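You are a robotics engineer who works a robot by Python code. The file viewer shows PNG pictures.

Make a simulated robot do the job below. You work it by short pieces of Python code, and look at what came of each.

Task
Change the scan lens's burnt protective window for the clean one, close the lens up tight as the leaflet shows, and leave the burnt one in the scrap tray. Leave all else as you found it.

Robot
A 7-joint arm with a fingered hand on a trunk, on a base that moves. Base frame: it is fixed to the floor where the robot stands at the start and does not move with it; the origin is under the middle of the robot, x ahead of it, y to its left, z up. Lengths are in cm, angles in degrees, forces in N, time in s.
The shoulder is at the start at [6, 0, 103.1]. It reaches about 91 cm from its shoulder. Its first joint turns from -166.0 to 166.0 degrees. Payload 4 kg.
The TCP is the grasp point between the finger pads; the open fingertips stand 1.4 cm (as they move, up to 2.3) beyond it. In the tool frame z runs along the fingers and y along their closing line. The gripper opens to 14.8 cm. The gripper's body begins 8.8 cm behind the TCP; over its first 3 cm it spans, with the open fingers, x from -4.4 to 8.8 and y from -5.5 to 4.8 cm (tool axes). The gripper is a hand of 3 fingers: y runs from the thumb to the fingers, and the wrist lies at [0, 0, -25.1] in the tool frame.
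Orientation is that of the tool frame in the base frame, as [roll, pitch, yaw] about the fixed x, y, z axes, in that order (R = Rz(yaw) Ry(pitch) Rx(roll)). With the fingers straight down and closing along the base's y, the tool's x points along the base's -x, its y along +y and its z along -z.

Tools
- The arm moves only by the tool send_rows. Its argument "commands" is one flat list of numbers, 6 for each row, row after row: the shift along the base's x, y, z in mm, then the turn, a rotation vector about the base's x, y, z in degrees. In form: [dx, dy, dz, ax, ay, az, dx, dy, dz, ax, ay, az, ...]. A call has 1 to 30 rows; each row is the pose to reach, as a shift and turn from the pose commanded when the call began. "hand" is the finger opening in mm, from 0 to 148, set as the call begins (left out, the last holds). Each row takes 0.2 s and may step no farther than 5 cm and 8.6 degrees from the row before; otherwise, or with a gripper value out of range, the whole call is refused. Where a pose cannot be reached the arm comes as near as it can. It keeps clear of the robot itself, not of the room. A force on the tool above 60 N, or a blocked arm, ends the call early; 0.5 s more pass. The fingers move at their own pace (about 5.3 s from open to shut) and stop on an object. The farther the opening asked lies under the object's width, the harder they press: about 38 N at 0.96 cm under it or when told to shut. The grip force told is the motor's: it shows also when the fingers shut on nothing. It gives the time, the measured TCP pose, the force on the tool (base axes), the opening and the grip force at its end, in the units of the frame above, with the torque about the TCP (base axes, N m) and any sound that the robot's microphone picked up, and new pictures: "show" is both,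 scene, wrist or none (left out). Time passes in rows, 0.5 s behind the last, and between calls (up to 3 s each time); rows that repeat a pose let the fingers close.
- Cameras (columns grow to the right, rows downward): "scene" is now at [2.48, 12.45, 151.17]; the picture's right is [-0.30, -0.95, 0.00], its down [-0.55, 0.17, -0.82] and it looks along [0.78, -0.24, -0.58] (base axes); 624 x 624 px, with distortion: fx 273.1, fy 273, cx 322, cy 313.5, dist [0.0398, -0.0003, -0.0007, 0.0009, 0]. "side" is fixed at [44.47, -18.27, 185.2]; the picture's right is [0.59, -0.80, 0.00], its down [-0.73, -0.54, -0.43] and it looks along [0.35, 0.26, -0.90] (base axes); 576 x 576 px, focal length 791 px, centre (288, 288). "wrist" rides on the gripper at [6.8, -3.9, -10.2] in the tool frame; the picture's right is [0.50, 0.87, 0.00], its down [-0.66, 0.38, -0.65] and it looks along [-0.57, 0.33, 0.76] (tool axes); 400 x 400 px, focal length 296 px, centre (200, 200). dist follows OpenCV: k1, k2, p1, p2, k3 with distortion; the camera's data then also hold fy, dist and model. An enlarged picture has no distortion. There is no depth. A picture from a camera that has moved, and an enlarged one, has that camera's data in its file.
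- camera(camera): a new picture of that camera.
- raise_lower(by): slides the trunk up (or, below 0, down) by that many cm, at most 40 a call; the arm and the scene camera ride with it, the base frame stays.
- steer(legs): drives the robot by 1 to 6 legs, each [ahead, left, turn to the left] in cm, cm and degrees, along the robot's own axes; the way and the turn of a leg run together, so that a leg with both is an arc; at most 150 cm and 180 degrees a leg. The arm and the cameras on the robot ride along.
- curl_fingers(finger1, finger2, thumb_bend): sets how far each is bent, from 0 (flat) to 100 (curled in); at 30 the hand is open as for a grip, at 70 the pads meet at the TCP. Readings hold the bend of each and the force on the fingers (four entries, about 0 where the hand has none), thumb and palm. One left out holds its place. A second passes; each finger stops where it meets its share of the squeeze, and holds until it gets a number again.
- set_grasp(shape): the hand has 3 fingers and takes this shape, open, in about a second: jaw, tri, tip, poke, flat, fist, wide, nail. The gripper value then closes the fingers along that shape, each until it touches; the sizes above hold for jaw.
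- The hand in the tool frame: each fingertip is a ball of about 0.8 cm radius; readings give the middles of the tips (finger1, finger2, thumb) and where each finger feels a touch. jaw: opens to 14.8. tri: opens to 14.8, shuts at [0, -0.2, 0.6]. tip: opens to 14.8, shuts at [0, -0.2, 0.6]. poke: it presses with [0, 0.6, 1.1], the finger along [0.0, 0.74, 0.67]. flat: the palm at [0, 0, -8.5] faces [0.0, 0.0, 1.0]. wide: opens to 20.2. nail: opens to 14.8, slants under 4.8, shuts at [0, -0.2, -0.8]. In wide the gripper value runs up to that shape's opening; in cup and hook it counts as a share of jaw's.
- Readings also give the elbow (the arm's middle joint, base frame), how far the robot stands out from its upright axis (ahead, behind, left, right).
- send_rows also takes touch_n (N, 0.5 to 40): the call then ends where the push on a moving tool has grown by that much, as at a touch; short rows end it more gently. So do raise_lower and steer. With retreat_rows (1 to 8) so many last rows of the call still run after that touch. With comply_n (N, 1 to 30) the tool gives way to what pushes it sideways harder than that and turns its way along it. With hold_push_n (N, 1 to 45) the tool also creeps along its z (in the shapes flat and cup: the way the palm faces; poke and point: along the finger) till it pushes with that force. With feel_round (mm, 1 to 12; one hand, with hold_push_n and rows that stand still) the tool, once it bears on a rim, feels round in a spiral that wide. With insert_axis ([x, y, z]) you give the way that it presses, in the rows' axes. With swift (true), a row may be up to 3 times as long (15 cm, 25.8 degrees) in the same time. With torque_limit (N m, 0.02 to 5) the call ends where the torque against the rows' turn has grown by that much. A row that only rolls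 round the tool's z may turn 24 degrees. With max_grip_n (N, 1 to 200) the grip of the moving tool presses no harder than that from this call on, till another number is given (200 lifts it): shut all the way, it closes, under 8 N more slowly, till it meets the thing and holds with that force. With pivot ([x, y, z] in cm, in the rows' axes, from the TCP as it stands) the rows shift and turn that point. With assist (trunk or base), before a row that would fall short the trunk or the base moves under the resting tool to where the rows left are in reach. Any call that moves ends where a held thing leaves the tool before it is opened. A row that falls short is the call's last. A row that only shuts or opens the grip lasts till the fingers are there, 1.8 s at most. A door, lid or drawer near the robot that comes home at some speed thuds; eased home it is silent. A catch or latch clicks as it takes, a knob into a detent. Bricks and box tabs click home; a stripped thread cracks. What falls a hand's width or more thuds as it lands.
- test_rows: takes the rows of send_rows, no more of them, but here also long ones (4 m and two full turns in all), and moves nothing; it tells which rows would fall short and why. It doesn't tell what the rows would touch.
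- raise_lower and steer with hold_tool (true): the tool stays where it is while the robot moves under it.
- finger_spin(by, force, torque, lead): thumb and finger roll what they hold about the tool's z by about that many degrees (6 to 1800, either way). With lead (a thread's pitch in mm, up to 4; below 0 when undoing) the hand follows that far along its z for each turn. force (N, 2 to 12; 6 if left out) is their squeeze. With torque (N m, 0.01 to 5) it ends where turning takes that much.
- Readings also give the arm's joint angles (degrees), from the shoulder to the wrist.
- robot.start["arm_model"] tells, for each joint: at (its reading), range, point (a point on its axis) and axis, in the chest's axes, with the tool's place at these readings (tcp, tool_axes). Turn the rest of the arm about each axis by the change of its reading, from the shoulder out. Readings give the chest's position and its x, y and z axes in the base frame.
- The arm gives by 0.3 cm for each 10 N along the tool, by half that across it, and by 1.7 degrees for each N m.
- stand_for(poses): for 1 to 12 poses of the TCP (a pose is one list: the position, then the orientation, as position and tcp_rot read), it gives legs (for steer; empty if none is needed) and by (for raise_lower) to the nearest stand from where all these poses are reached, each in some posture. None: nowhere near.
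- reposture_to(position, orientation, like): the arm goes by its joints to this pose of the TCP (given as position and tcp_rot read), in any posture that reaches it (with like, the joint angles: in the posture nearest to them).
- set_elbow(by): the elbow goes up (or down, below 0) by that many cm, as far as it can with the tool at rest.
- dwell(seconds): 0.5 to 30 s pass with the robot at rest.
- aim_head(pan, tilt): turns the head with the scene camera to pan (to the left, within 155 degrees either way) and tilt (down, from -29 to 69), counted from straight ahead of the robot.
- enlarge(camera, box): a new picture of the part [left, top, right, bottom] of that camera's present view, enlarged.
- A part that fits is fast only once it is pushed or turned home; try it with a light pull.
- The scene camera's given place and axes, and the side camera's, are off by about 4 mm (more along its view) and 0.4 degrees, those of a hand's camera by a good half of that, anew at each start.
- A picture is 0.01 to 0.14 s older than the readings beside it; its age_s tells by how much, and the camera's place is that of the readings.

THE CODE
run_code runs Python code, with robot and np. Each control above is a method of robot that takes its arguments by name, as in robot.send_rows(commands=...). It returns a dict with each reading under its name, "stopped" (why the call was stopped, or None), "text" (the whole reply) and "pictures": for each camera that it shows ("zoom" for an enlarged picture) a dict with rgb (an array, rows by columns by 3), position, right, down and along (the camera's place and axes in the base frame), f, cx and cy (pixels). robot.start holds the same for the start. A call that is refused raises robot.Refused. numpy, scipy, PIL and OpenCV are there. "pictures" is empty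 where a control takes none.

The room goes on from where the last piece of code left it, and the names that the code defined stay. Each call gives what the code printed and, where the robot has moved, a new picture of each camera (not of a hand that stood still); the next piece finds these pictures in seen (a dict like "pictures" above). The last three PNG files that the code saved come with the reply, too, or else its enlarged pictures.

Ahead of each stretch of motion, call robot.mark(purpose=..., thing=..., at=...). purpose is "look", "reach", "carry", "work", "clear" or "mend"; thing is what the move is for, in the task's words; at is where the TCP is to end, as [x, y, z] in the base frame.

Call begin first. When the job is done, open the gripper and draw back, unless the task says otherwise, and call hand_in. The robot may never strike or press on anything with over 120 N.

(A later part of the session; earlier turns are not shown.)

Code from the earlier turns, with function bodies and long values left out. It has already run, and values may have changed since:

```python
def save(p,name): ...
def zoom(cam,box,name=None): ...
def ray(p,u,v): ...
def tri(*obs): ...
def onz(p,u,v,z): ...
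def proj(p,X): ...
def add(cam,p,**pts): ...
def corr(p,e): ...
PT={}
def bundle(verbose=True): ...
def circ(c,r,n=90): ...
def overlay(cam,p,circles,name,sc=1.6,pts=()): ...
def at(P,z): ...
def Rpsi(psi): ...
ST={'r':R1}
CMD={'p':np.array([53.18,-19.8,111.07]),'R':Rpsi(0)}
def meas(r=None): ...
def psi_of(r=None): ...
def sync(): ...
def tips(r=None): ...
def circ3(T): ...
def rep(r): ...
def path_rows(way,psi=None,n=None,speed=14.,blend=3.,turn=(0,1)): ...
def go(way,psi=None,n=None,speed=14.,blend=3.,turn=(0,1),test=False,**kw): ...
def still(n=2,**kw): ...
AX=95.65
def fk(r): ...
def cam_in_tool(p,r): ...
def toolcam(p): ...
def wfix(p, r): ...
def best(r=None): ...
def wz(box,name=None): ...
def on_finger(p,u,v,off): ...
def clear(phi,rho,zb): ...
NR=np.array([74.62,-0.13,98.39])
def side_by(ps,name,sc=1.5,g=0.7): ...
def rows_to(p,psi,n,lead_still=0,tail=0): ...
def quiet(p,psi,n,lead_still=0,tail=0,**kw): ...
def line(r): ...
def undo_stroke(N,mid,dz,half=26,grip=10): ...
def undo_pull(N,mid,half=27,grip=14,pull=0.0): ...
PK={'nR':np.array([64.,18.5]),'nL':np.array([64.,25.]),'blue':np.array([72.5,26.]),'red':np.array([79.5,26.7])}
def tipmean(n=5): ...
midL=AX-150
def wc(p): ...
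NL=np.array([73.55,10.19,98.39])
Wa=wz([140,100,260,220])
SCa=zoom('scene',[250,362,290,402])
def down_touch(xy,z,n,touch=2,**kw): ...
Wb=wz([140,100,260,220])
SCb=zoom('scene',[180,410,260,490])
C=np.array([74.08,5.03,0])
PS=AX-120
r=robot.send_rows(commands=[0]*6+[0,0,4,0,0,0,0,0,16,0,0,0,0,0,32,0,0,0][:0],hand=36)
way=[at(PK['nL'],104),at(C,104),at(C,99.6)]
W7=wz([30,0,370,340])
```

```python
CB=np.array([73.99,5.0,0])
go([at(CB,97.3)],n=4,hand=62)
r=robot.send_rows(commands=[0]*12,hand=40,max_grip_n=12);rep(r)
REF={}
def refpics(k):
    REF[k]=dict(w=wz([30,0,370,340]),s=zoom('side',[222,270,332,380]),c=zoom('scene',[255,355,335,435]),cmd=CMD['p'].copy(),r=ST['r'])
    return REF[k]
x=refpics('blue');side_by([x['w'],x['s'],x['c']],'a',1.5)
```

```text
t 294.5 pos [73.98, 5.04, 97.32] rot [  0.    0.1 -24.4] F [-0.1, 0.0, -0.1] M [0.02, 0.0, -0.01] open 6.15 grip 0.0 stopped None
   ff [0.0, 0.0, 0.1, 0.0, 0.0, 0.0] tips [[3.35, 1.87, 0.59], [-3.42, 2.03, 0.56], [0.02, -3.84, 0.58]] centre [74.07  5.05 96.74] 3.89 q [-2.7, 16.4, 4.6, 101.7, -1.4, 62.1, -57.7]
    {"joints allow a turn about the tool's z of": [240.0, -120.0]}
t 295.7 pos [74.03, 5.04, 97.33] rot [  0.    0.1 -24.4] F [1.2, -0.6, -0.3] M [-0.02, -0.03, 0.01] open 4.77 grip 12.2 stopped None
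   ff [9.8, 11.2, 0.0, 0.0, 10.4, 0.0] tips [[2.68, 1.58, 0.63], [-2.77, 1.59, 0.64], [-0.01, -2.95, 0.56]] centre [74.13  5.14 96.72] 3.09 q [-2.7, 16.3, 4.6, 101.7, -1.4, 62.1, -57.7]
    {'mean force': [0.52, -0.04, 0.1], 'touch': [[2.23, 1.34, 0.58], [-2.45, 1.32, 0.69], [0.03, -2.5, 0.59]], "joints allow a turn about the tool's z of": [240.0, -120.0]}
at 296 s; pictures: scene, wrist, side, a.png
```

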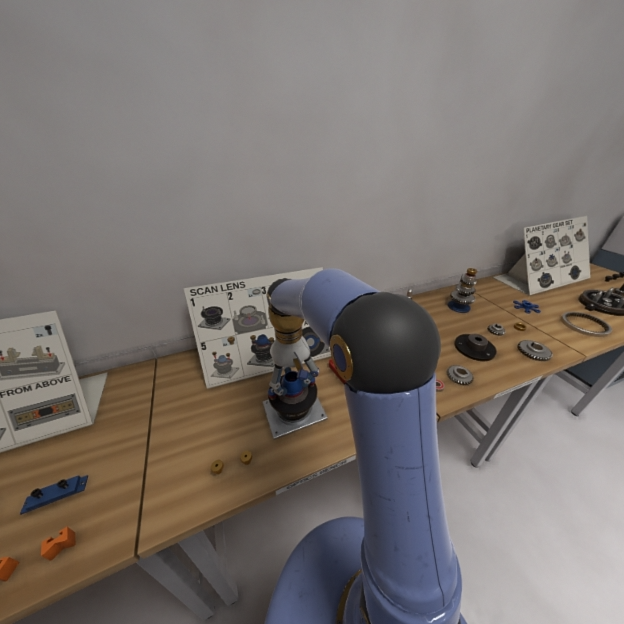

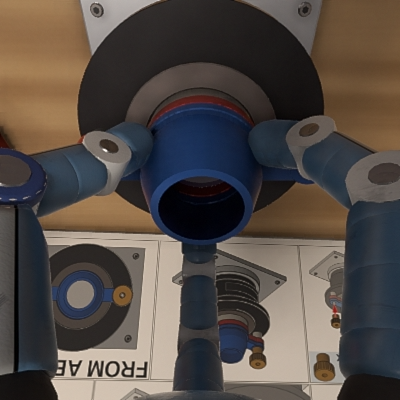

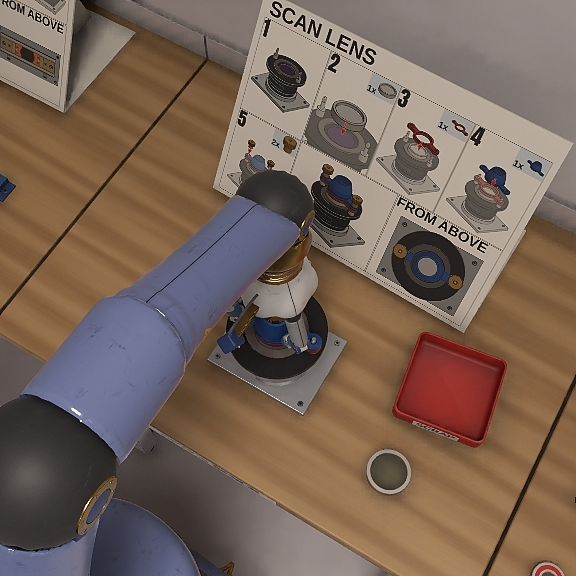

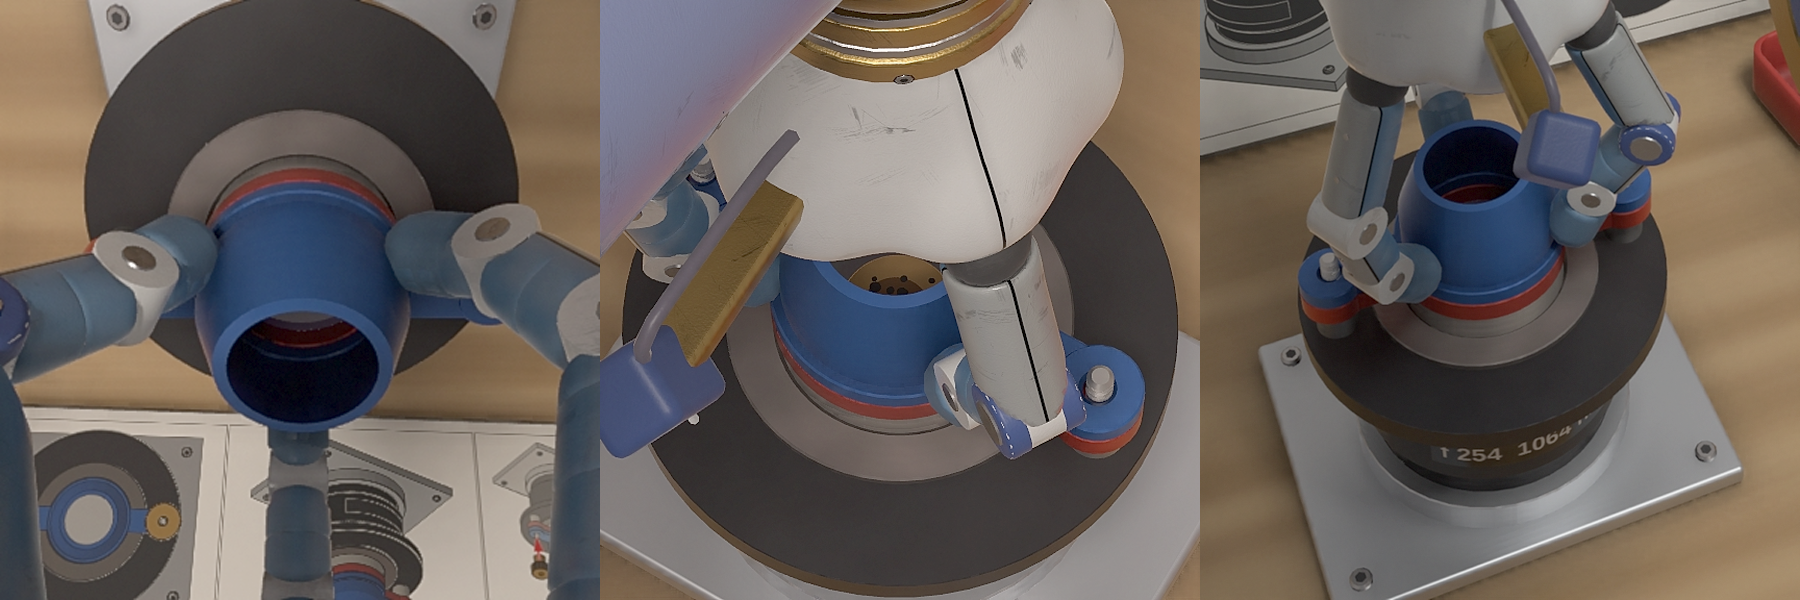

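```python
robot.mark(purpose='carry',thing='blue nozzle, to the bench',at=list(at(PK['blue'],86.9)))
CB=np.array([74.04,5.0,0])
r=go([at(CB,99.6)],n=5,touch_n=6)
x=refpics('blue_up');side_by([x['w'],x['s'],x['c']],'a',1.5)
```

```text
t 297.1 pos [74.02, 4.97, 99.56] rot [  0.    0.1 -24.4] F [0.4, 1.1, -0.2] M [-0.07, -0.01, -0.01] open 4.77 grip 12.1 stopped None
   ff [10.7, 10.8, 0.0, 0.0, 10.8, 0.0] tips [[2.78, 1.63, 0.61], [-2.77, 1.59, 0.64], [-0.01, -2.95, 0.56]] centre [74.08  5.14 98.96] 3.12 q [-2.6, 15.2, 4.7, 99.0, -1.3, 65.9, -57.8]
    {'touch': [[2.32, 1.25, 0.63], [-2.29, 1.46, 0.59], [0.11, -2.53, 0.66]], "joints allow a turn about the tool's z of": [240.0, -120.0]}
at 297 s; pictures: scene, wrist, side, a.png
```

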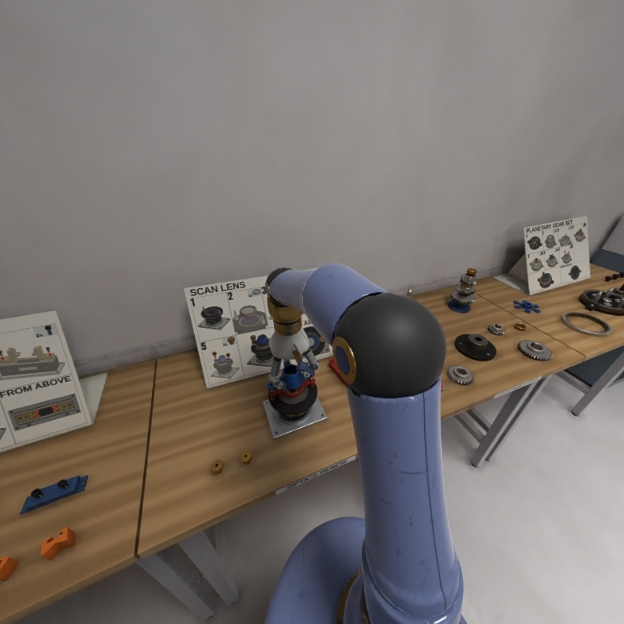

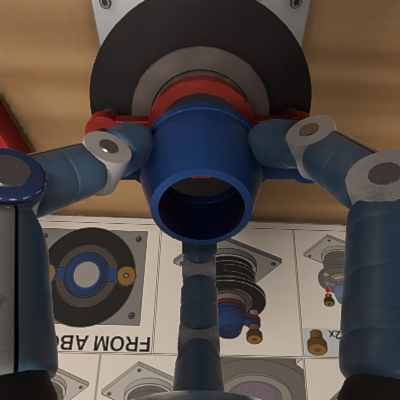

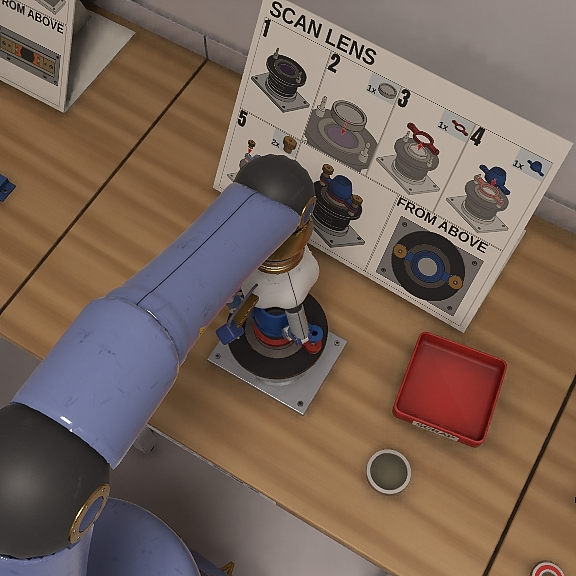

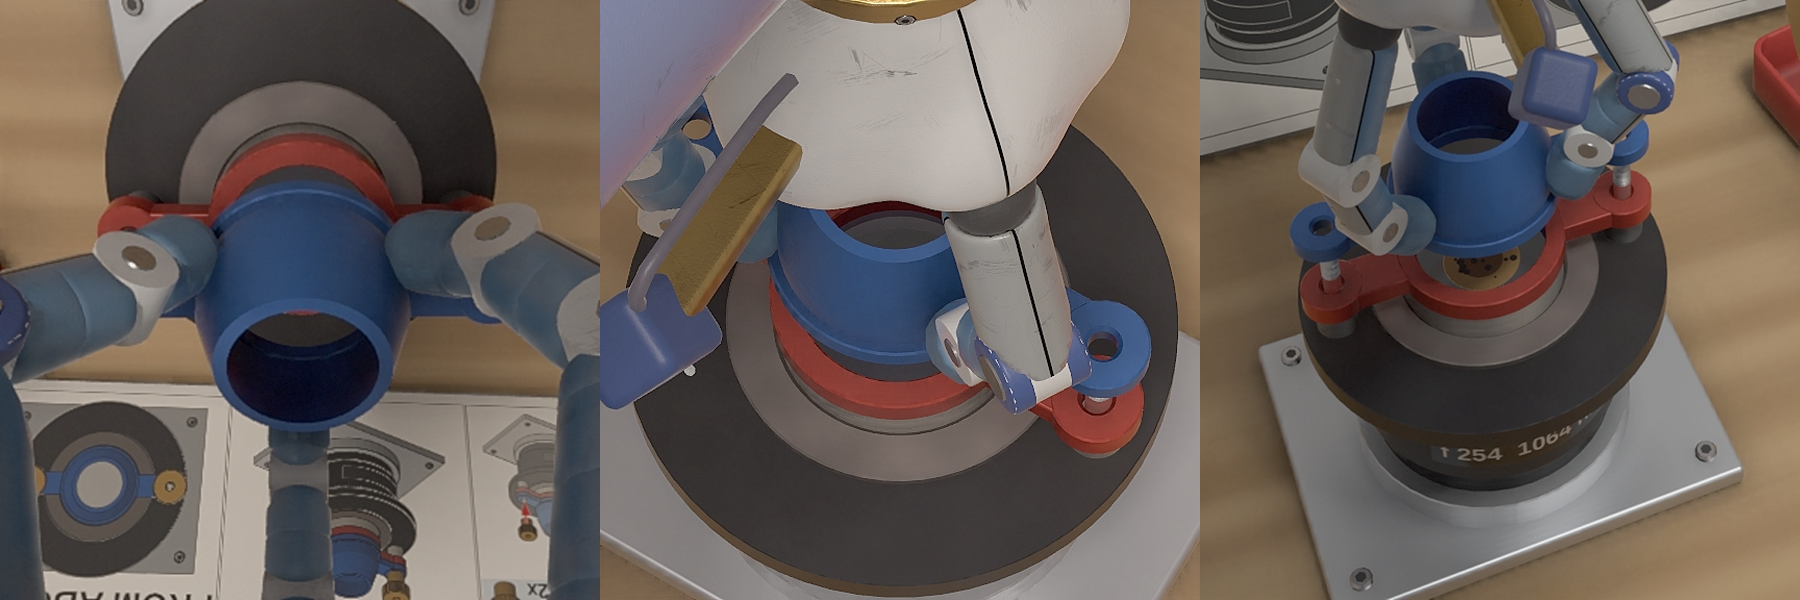

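```python
way=[at(CB,102.5),at(PK['blue'],102.5),at(PK['blue'],87.7)]
go(way,blend=6)
down_touch(PK['blue'],86.5,7)
BLUEDOWN=CMD['p'].copy()
x=dict(w=wz([30,0,370,340]),c=zoom('scene',[170,385,270,485]));side_by([x['w'],x['c']],'a',1.5);REF['blue_table']=x
LENS_side2=zoom('side',[222,270,332,380],'b')
```

```text
t 300.5 pos [72.43, 25.95, 87.68] rot [  0.    0.1 -24.4] F [0.2, 0.3, -0.5] M [0.0, -0.02, -0.01] open 4.75 grip 12.3 stopped None
   ff [11.1, 11.9, 0.1, 0.0, 10.7, 0.0] tips [[2.73, 1.6, 0.57], [-2.77, 1.59, 0.64], [-0.01, -2.95, 0.56]] centre [72.51 26.08 87.09] 3.1 q [-23.5, 32.7, 11.4, 95.3, -7.6, 52.8, -27.7]
    {'touch': [[2.29, 1.35, 0.64], [-2.38, 1.47, 0.58], [0.03, -2.45, 0.48]], "joints allow a turn about the tool's z of": [250.0, -180.0]}
t 302.3 pos [72.57, 26.01, 87.06] rot [ -0.    0.  -24.4] F [0.2, 0.1, 0.2] M [0.01, -0.01, -0.01] open 4.76 grip 11.6 stopped stopped in row 6: the force on the tool changed by as much as was asked; the commanded pose now lies on the row's line, as far along as the tool got
   ff [11.2, 11.9, 0.0, 0.1, 10.9, 0.0] tips [[2.73, 1.6, 0.57], [-2.77, 1.59, 0.64], [0.01, -2.98, 0.51]] centre [72.64 26.12 86.49] 3.11 q [-23.7, 33.5, 11.3, 95.4, -7.9, 51.9, -27.5]
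    {'touch': [[2.31, 1.38, 0.61], [-2.35, 1.4, 0.62], [0.01, -2.5, 0.51]], "joints allow a turn about the tool's z of": [250.0, -180.0], 'stopped in row 6': "the force on the tool changed by as much as was asked; the commanded pose now lies on the row's line, as far along as the tool got"}
   cmd [72.5  26.   86.92]
at 302 s; pictures: scene, wrist, side, a.png, b.png
```

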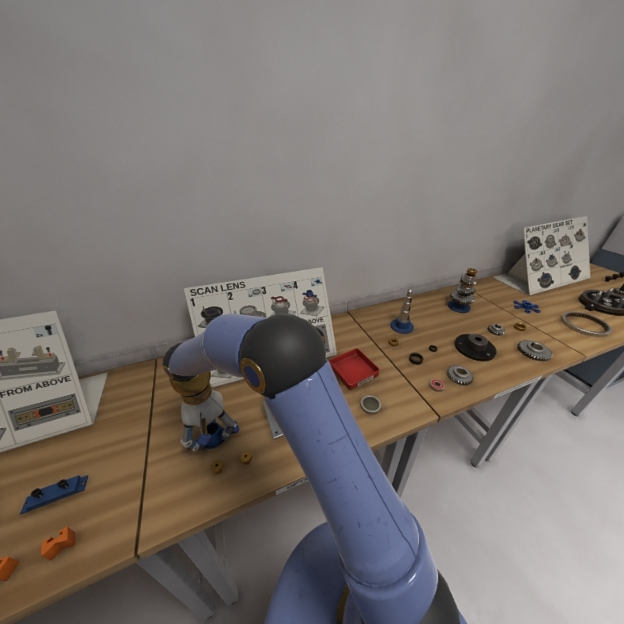

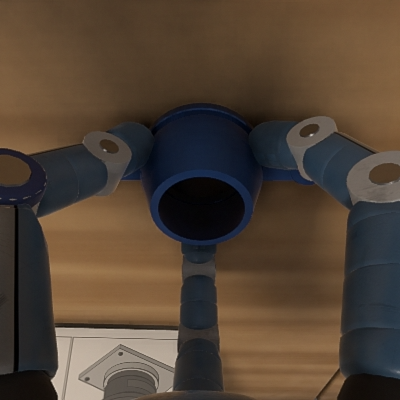

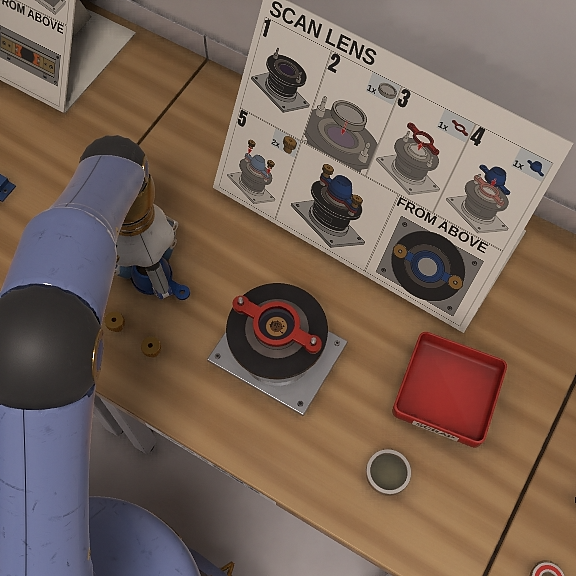

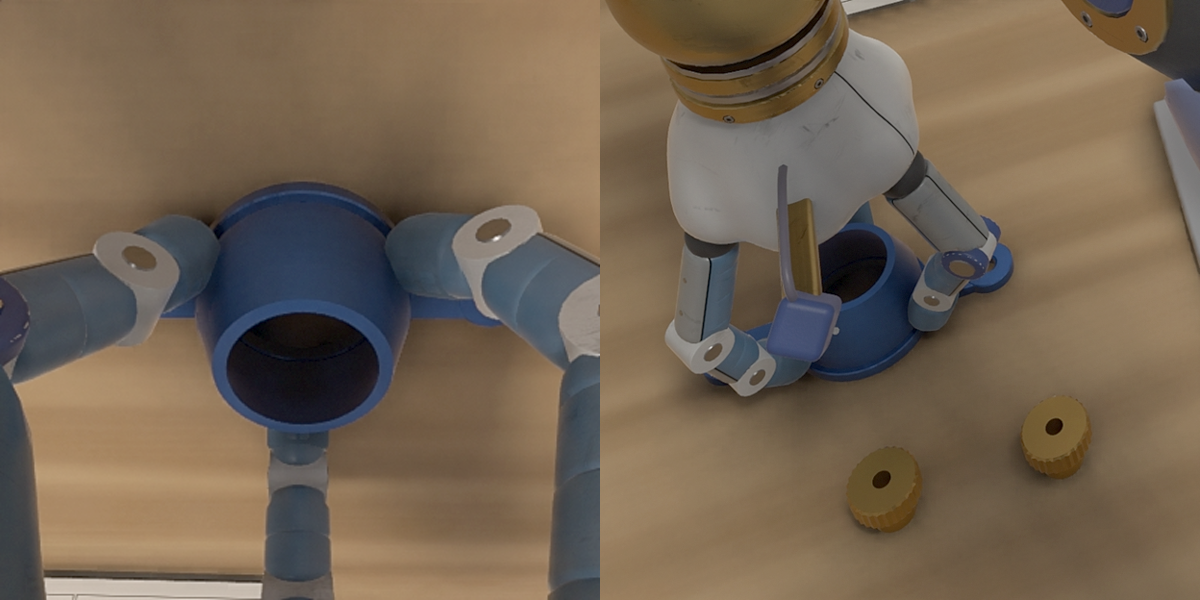

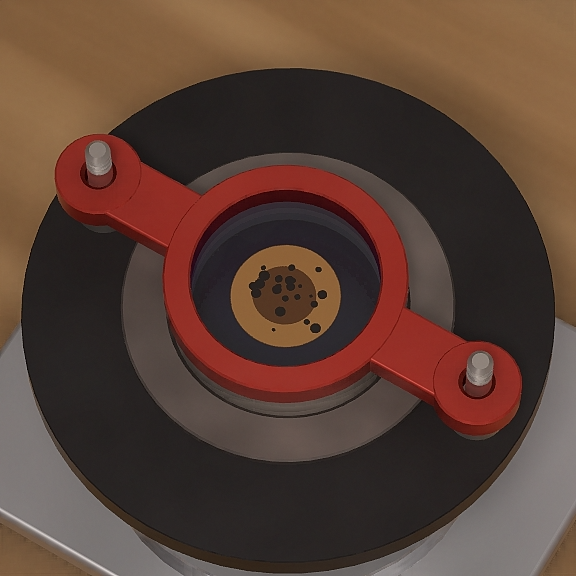

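```python
robot.mark(purpose='clear',thing='blue nozzle',at=list(at(PK['blue'],92)))
r=robot.send_rows(commands=[0]*6,hand=67);ST['r']=r;print(line(r))
CR=np.array([74.06,5.02,0])
robot.mark(purpose='reach',thing='red clamp ring of the scan lens',at=list(at(CR,95.87)))
way=[at(PK['blue'],101.5),at(CR,101.5),at(CR,97.3)]
go(way,blend=5)
W8=wz([30,0,370,340])
overlay('wrist',wc(W8),[(at(CR,95.4),2.85),(at(CR,95.4),2.25),(at(CR,94.7),2.85)],'a',2.5,pts=[at(NL,96.7),at(NR,96.7)]+[PT[k] for k in PT if k[0]=='s'])
```

```text
t 303.6 p [72.57, 26.0, 87.05] psi -24.4 F [0.4, 0.4, -0.3] Mz -0.03 op 6.62 g 0.0 ff 0.1,0.1,0.1  {'mean force': [0.05, 0.15, 0.26]}
t 307.3 pos [73.83, 5.01, 97.22] rot [  0.    0.1 -24.4] F [0.6, -0.2, 0.3] M [0.0, 0.02, 0.02] open 6.62 grip 0.1 stopped None
   ff [0.0, 0.1, 0.0, 0.0, 0.0, 0.0] tips [[3.62, 2.04, 0.62], [-3.64, 2.05, 0.49], [0.04, -4.04, 0.57]] centre [73.88  5.08 96.66] 4.13 q [-1.3, 16.3, 6.3, 102.0, -1.9, 61.9, -57.2]
    {"joints allow a turn about the tool's z of": [240.0, -120.0]}
at 307 s; pictures: scene, wrist, side, a.png
```

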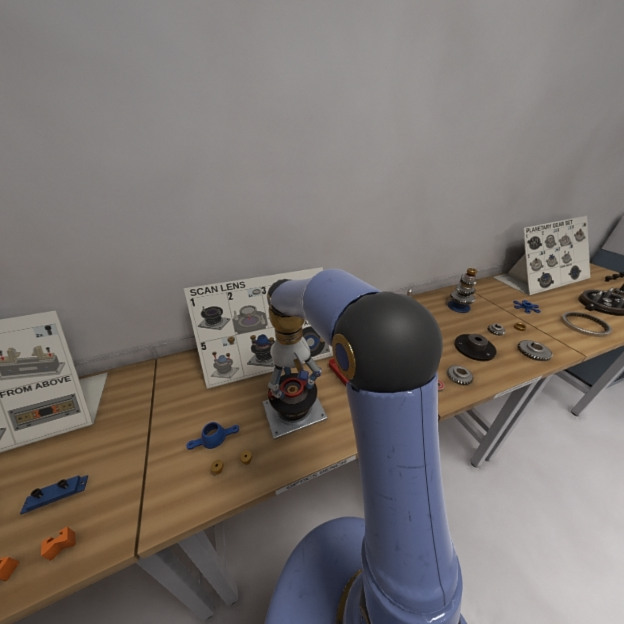

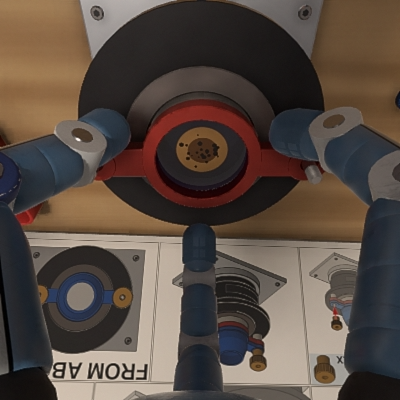

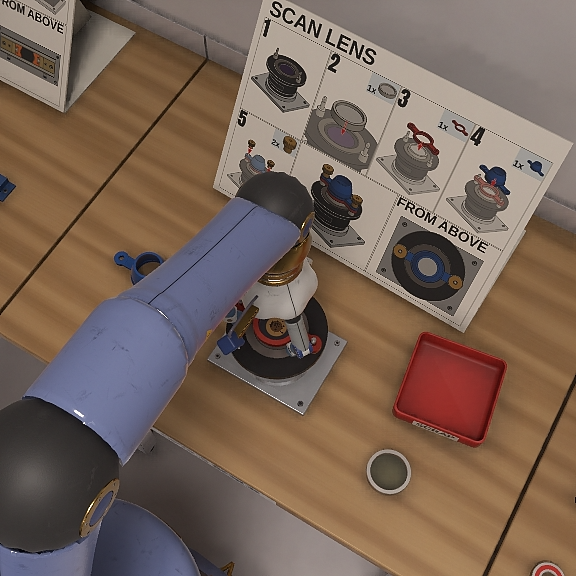

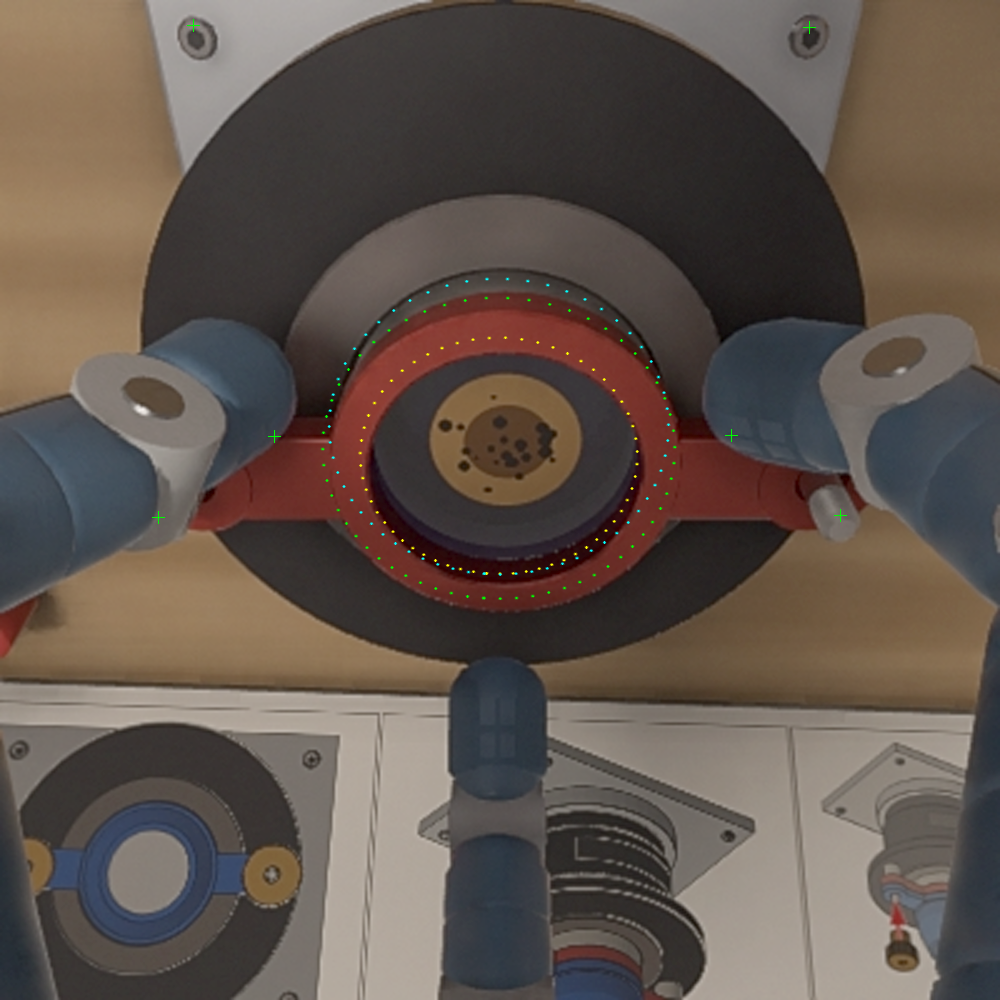

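```python
go([at(CR,95.85)],n=3)
r=robot.send_rows(commands=[0]*12,hand=44,max_grip_n=10);rep(r)
x=refpics('red');side_by([x['w'],x['s'],x['c']],'a',1.5)
```

```text
t 308.3 pos [74.11, 5.09, 95.86] rot [  0.    0.1 -24.4] F [-0.1, -1.1, -0.5] M [-0.01, -0.01, -0.02] open 6.62 grip 0.1 stopped None
   ff [0.0, 0.0, 0.0, 0.0, 0.1, 0.0] tips [[3.62, 2.04, 0.62], [-3.64, 2.05, 0.49], [0.04, -4.04, 0.57]] centre [74.16  5.16 95.3 ] 4.13 q [-1.4, 17.6, 6.3, 102.8, -2.1, 59.7, -57.0]
    {"joints allow a turn about the tool's z of": [280.0, -120.0]}
t 309.6 pos [74.13, 5.1, 95.84] rot [  0.    0.1 -24.4] F [1.4, 0.3, 0.3] M [0.01, -0.02, -0.02] open 5.5 grip 9.8 stopped None
   ff [7.9, 8.8, 0.0, 0.0, 7.7, 0.0] tips [[3.04, 1.76, 0.47], [-2.96, 1.71, 0.6], [0.09, -3.5, 0.65]] centre [74.07  5.1  95.27] 3.48 q [-1.4, 17.6, 6.3, 102.8, -2.1, 59.7, -57.0]
    {'mean force': [0.58, 0.18, -0.09], 'touch': [[2.59, 1.4, 0.47], [-2.55, 1.39, 0.65], [0.03, -2.93, 0.51]], "joints allow a turn about the tool's z of": [280.0, -120.0]}
at 310 s; pictures: scene, wrist, side, a.png
```

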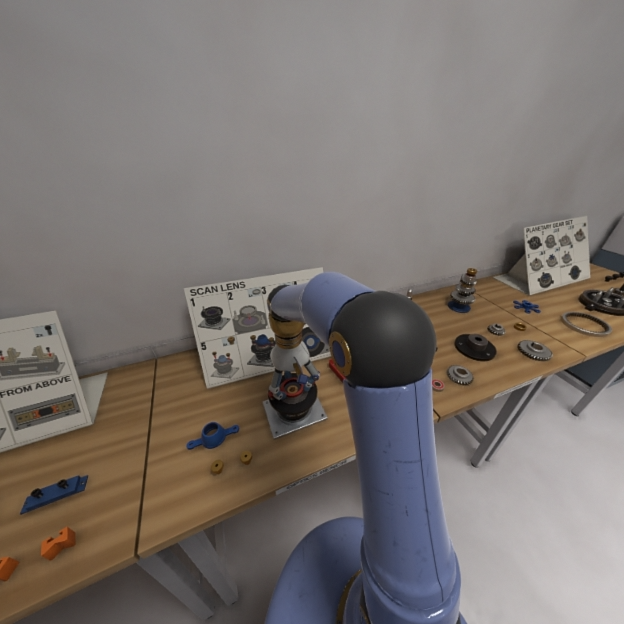

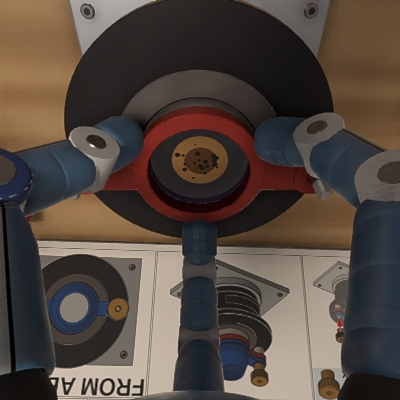

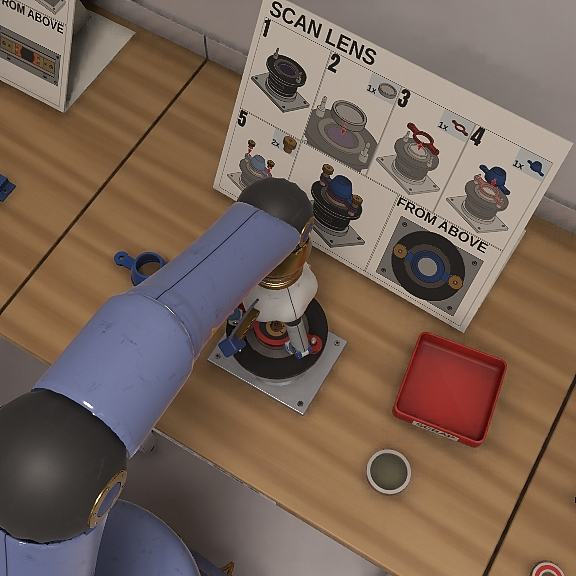

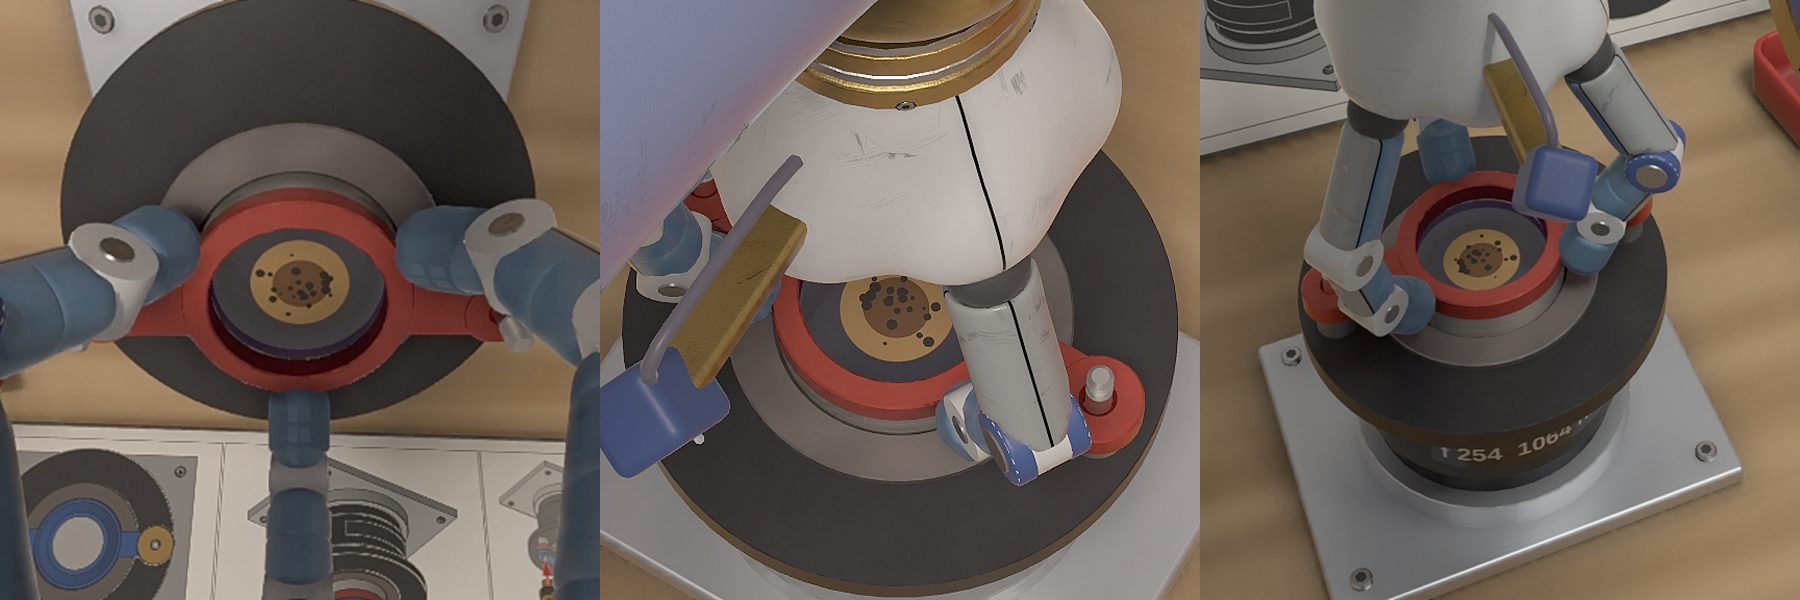

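```python
robot.mark(purpose='carry',thing='red clamp ring, to the bench',at=list(at(PK['red'],86.3)))
r=go([at(CR,98.8)],n=6,touch_n=6)
x=refpics('red_up');side_by([x['w'],x['s'],x['c']],'a',1.5)
```

```text
t 311.3 pos [74.19, 5.04, 98.8] rot [  0.    0.1 -24.4] F [0.5, 0.3, -0.4] M [0.0, -0.02, -0.02] open 5.43 grip 10.2 stopped None
   ff [8.0, 8.2, 0.0, 0.0, 8.2, 0.0] tips [[3.04, 1.76, 0.47], [-2.96, 1.71, 0.6], [0.09, -3.5, 0.65]] centre [74.13  5.04 98.23] 3.48 q [-1.3, 15.9, 6.5, 99.8, -1.9, 64.4, -57.2]
    {'touch': [[2.52, 1.48, 0.52], [-2.39, 1.4, 0.54], [-0.05, -2.95, 0.63]], "joints allow a turn about the tool's z of": [240.0, -120.0]}
at 311 s; pictures: scene, wrist, side, a.png
```

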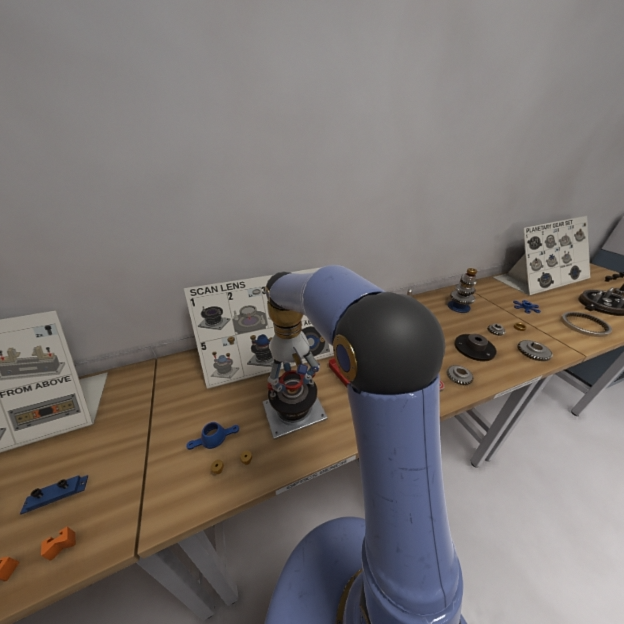

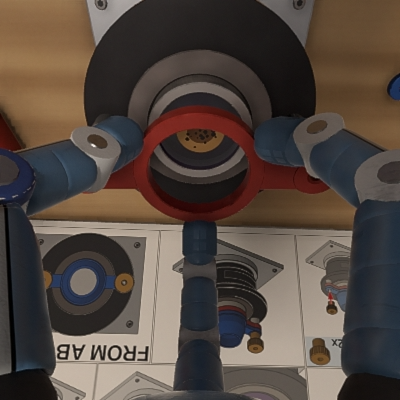

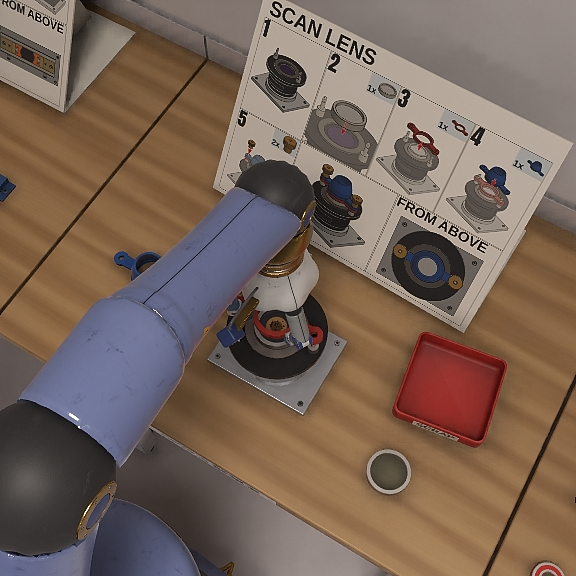

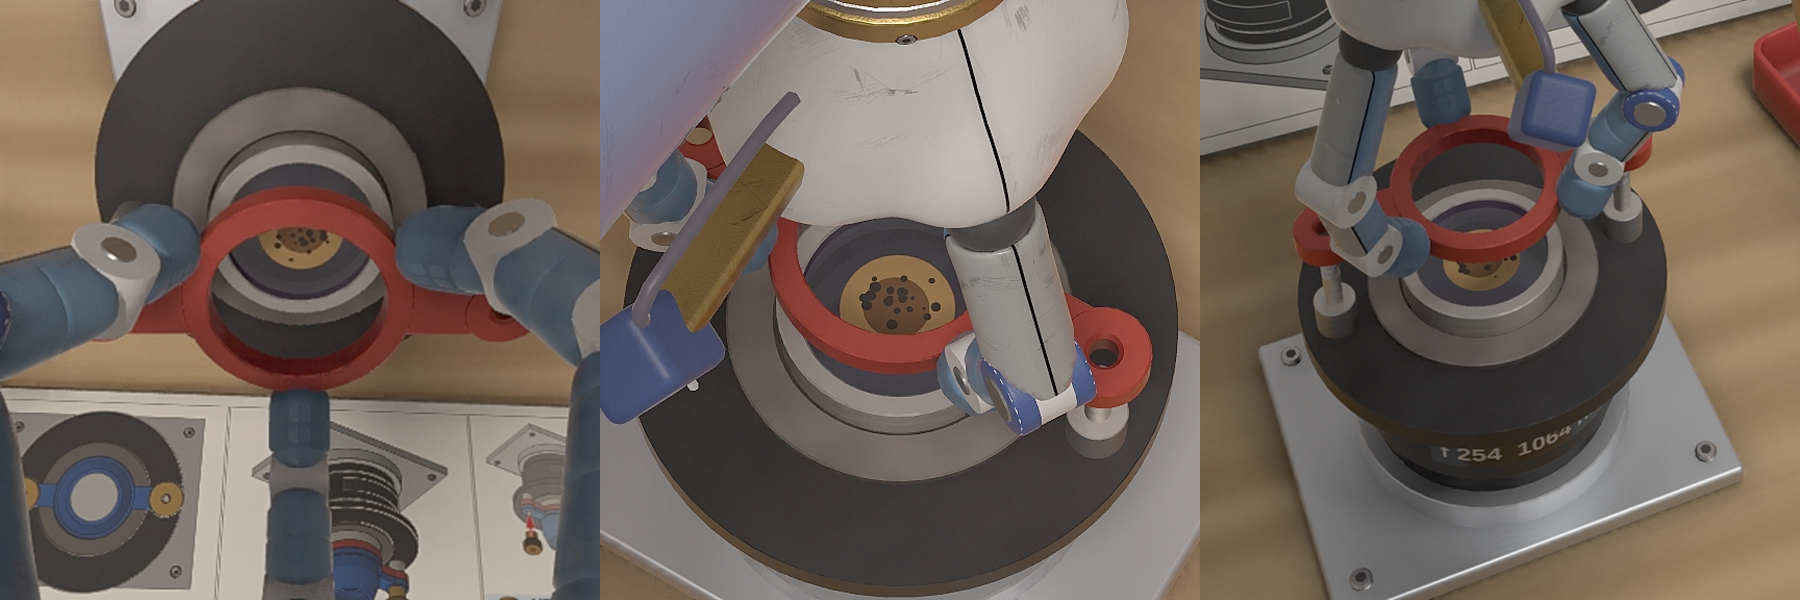

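```python
PK['red']=np.array([79.9,26.7])
way=[at(CR,101.5),at(PK['red'],101.5),at(PK['red'],87.1)]
go(way,blend=6,test=True)
go(way,blend=6)
down_touch(PK['red'],85.9,7)
REDDOWN=CMD['p'].copy()
x=dict(w=wz([30,0,370,340]),c=zoom('scene',[170,365,270,465]));side_by([x['w'],x['c']],'a',1.5);REF['red_table']=x
LENS_side3=zoom('side',[222,270,332,380],'b')
```

```text
every row is in reach
fingertips at the last pose, as now bent (base frame): [[77.9, 29.5, 86.6], [83.2, 27.0, 86.5], [78.5, 23.5, 86.5]]
t 314.9 pos [79.95, 26.64, 87.24] rot [  0.    0.1 -24.4] F [-0.7, -0.3, -1.0] M [0.03, -0.01, -0.03] open 5.43 grip 10.0 stopped None
   ff [8.4, 8.5, 0.1, 0.1, 8.1, 0.0] tips [[3.01, 1.81, 0.49], [-2.96, 1.71, 0.6], [0.09, -3.5, 0.65]] centre [79.89 26.64 86.66] 3.48 q [-22.1, 44.0, 10.5, 75.9, -8.2, 60.9, -31.8]
    {'touch': [[2.51, 1.41, 0.51], [-2.48, 1.37, 0.53], [0.06, -2.97, 0.57]], "joints allow a turn about the tool's z of": [240.0, -160.0]}
t 316.6 pos [79.86, 26.77, 86.46] rot [ -0.    0.  -24.4] F [-0.1, -0.2, 1.1] M [0.0, -0.03, -0.02] open 5.43 grip 10.5 stopped stopped in row 6: the force on the tool changed by as much as was asked; the commanded pose now lies on the row's line, as far along as the tool got
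   ff [8.3, 10.0, 0.0, 0.0, 8.3, 0.0] tips [[3.0, 1.73, 0.51], [-2.96, 1.71, 0.6], [0.09, -3.5, 0.65]] centre [79.82 26.74 85.87] 3.46 q [-22.2, 44.4, 10.4, 76.4, -8.4, 59.9, -31.6]
    {'touch': [[2.47, 1.4, 0.49], [-2.5, 1.4, 0.7], [0.05, -2.86, 0.62]], "joints allow a turn about the tool's z of": [240.0, -160.0], 'stopped in row 6': "the force on the tool changed by as much as was asked; the commanded pose now lies on the row's line, as far along as the tool got"}
   cmd [79.9  26.7  86.44]
at 317 s; pictures: scene, wrist, side, a.png, b.png
```

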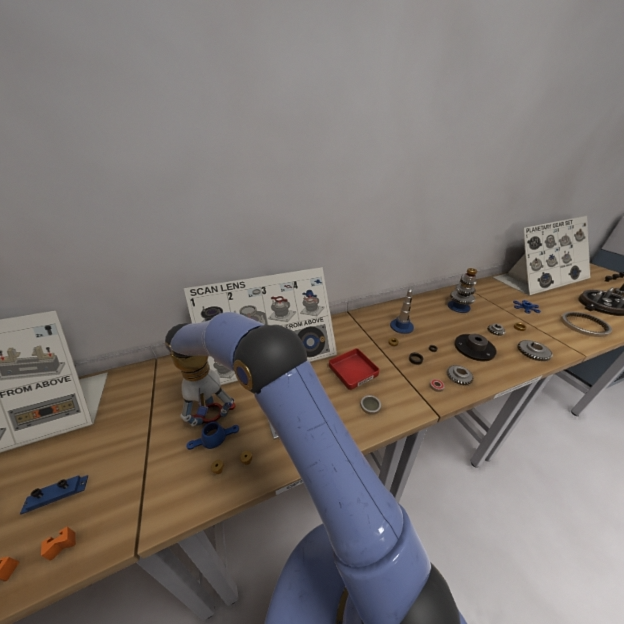

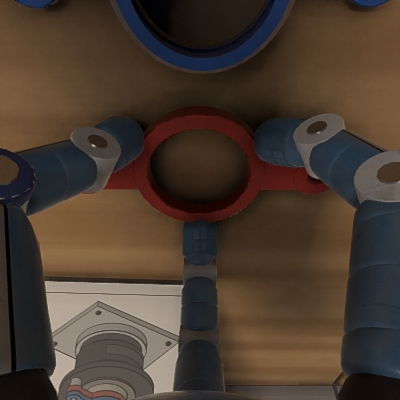

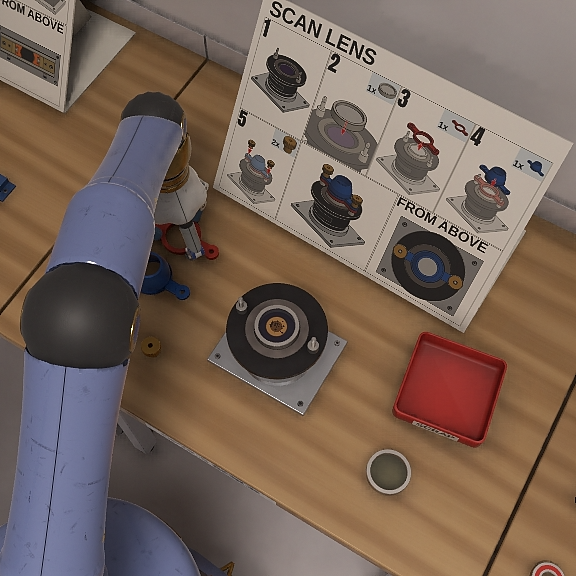

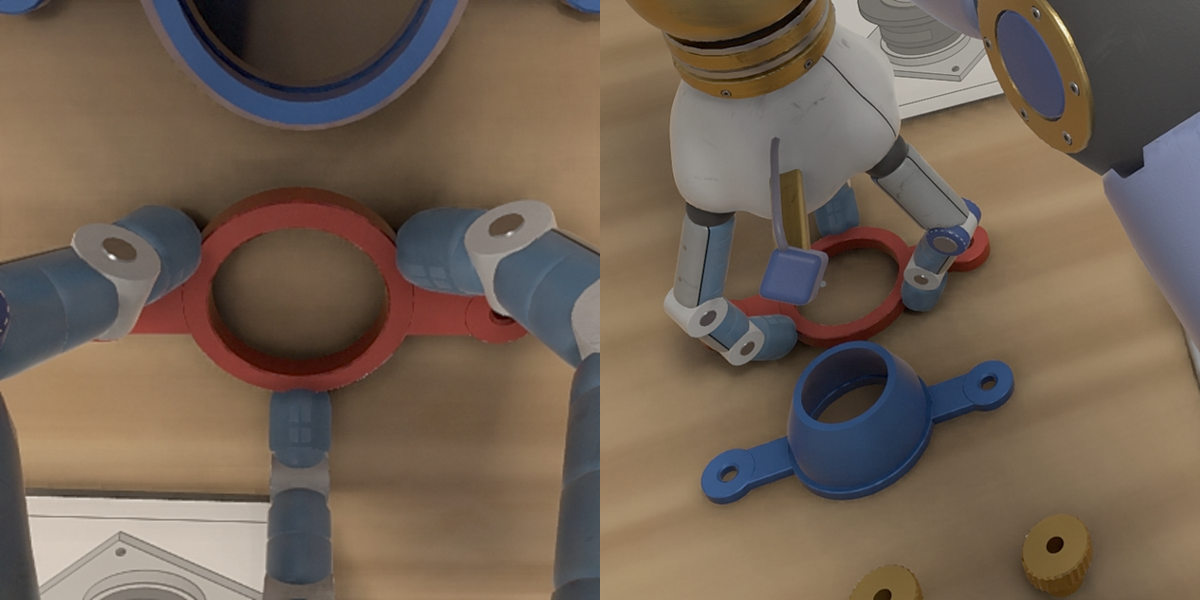

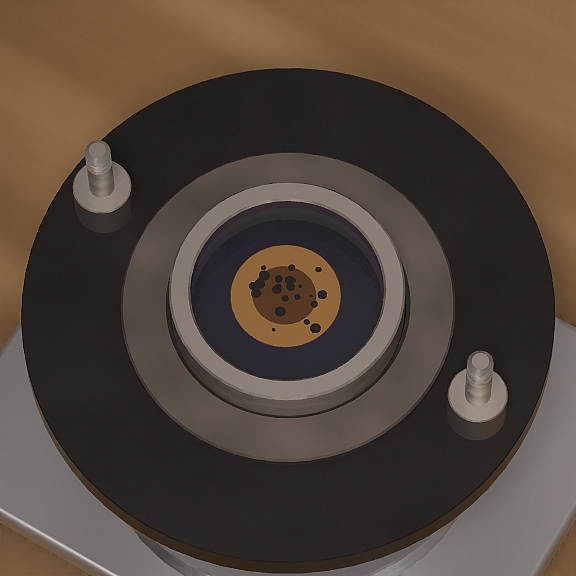

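```python
robot.mark(purpose='clear',thing='red clamp ring',at=list(at(PK['red'],92)))
r=robot.send_rows(commands=[0]*6,hand=65);ST['r']=r;print(line(r))
CW=np.array([74.06,5.02,0])
robot.mark(purpose='reach',thing='burnt protective window',at=list(at(CW,95.1)))
way=[at(PK['red'],101.5),at(CW,101.5),at(CW,96.3)]
go(way,blend=5)
x=refpics('win_over')
cs=[(at(CW,94.7),2.72),(at(CW,94.7),2.25),(at(CW,93.6),2.9),(at(CW,93.6),3.9),(at(CW,93.4),6.35)]
pts=[at(NL,96.7),at(NR,96.7)]+[PT[k] for k in PT if k[0]=='s']
overlay('wrist',x['w'],cs,'a',2.5,pts=pts);overlay('scene',x['c'],cs,'b',1.6,pts=pts);overlay('side',LENS_side3,cs,'c',1.7,pts=pts)
```

```text
t 317.8 p [80.17, 26.61, 86.37] psi -24.4 F [-0.1, -0.5, 1.5] Mz -0.01 op 6.4 g 0.1 ff 0.2,0.4,0.1  {'mean force': [-0.41, -0.03, 1.1]}
t 321.6 pos [74.11, 4.96, 96.48] rot [ -0.3  -0.  -24.5] F [-0.1, 0.3, -0.2] M [-0.02, 0.04, -0.01] open 6.52 grip 0.1 stopped None
   ff [0.0, 0.1, 0.0, 0.0, 0.0, 0.0] tips [[3.5, 1.93, 0.64], [-3.54, 2.04, 0.57], [0.06, -4.02, 0.62]] centre [74.16  4.95 95.87] 4.03 q [-0.3, 17.3, 7.7, 102.2, -2.9, 60.6, -56.5]
    {"joints allow a turn about the tool's z of": [280.0, -160.0]}
at 322 s; pictures: scene, wrist, side, a.png, b.png, c.png
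```

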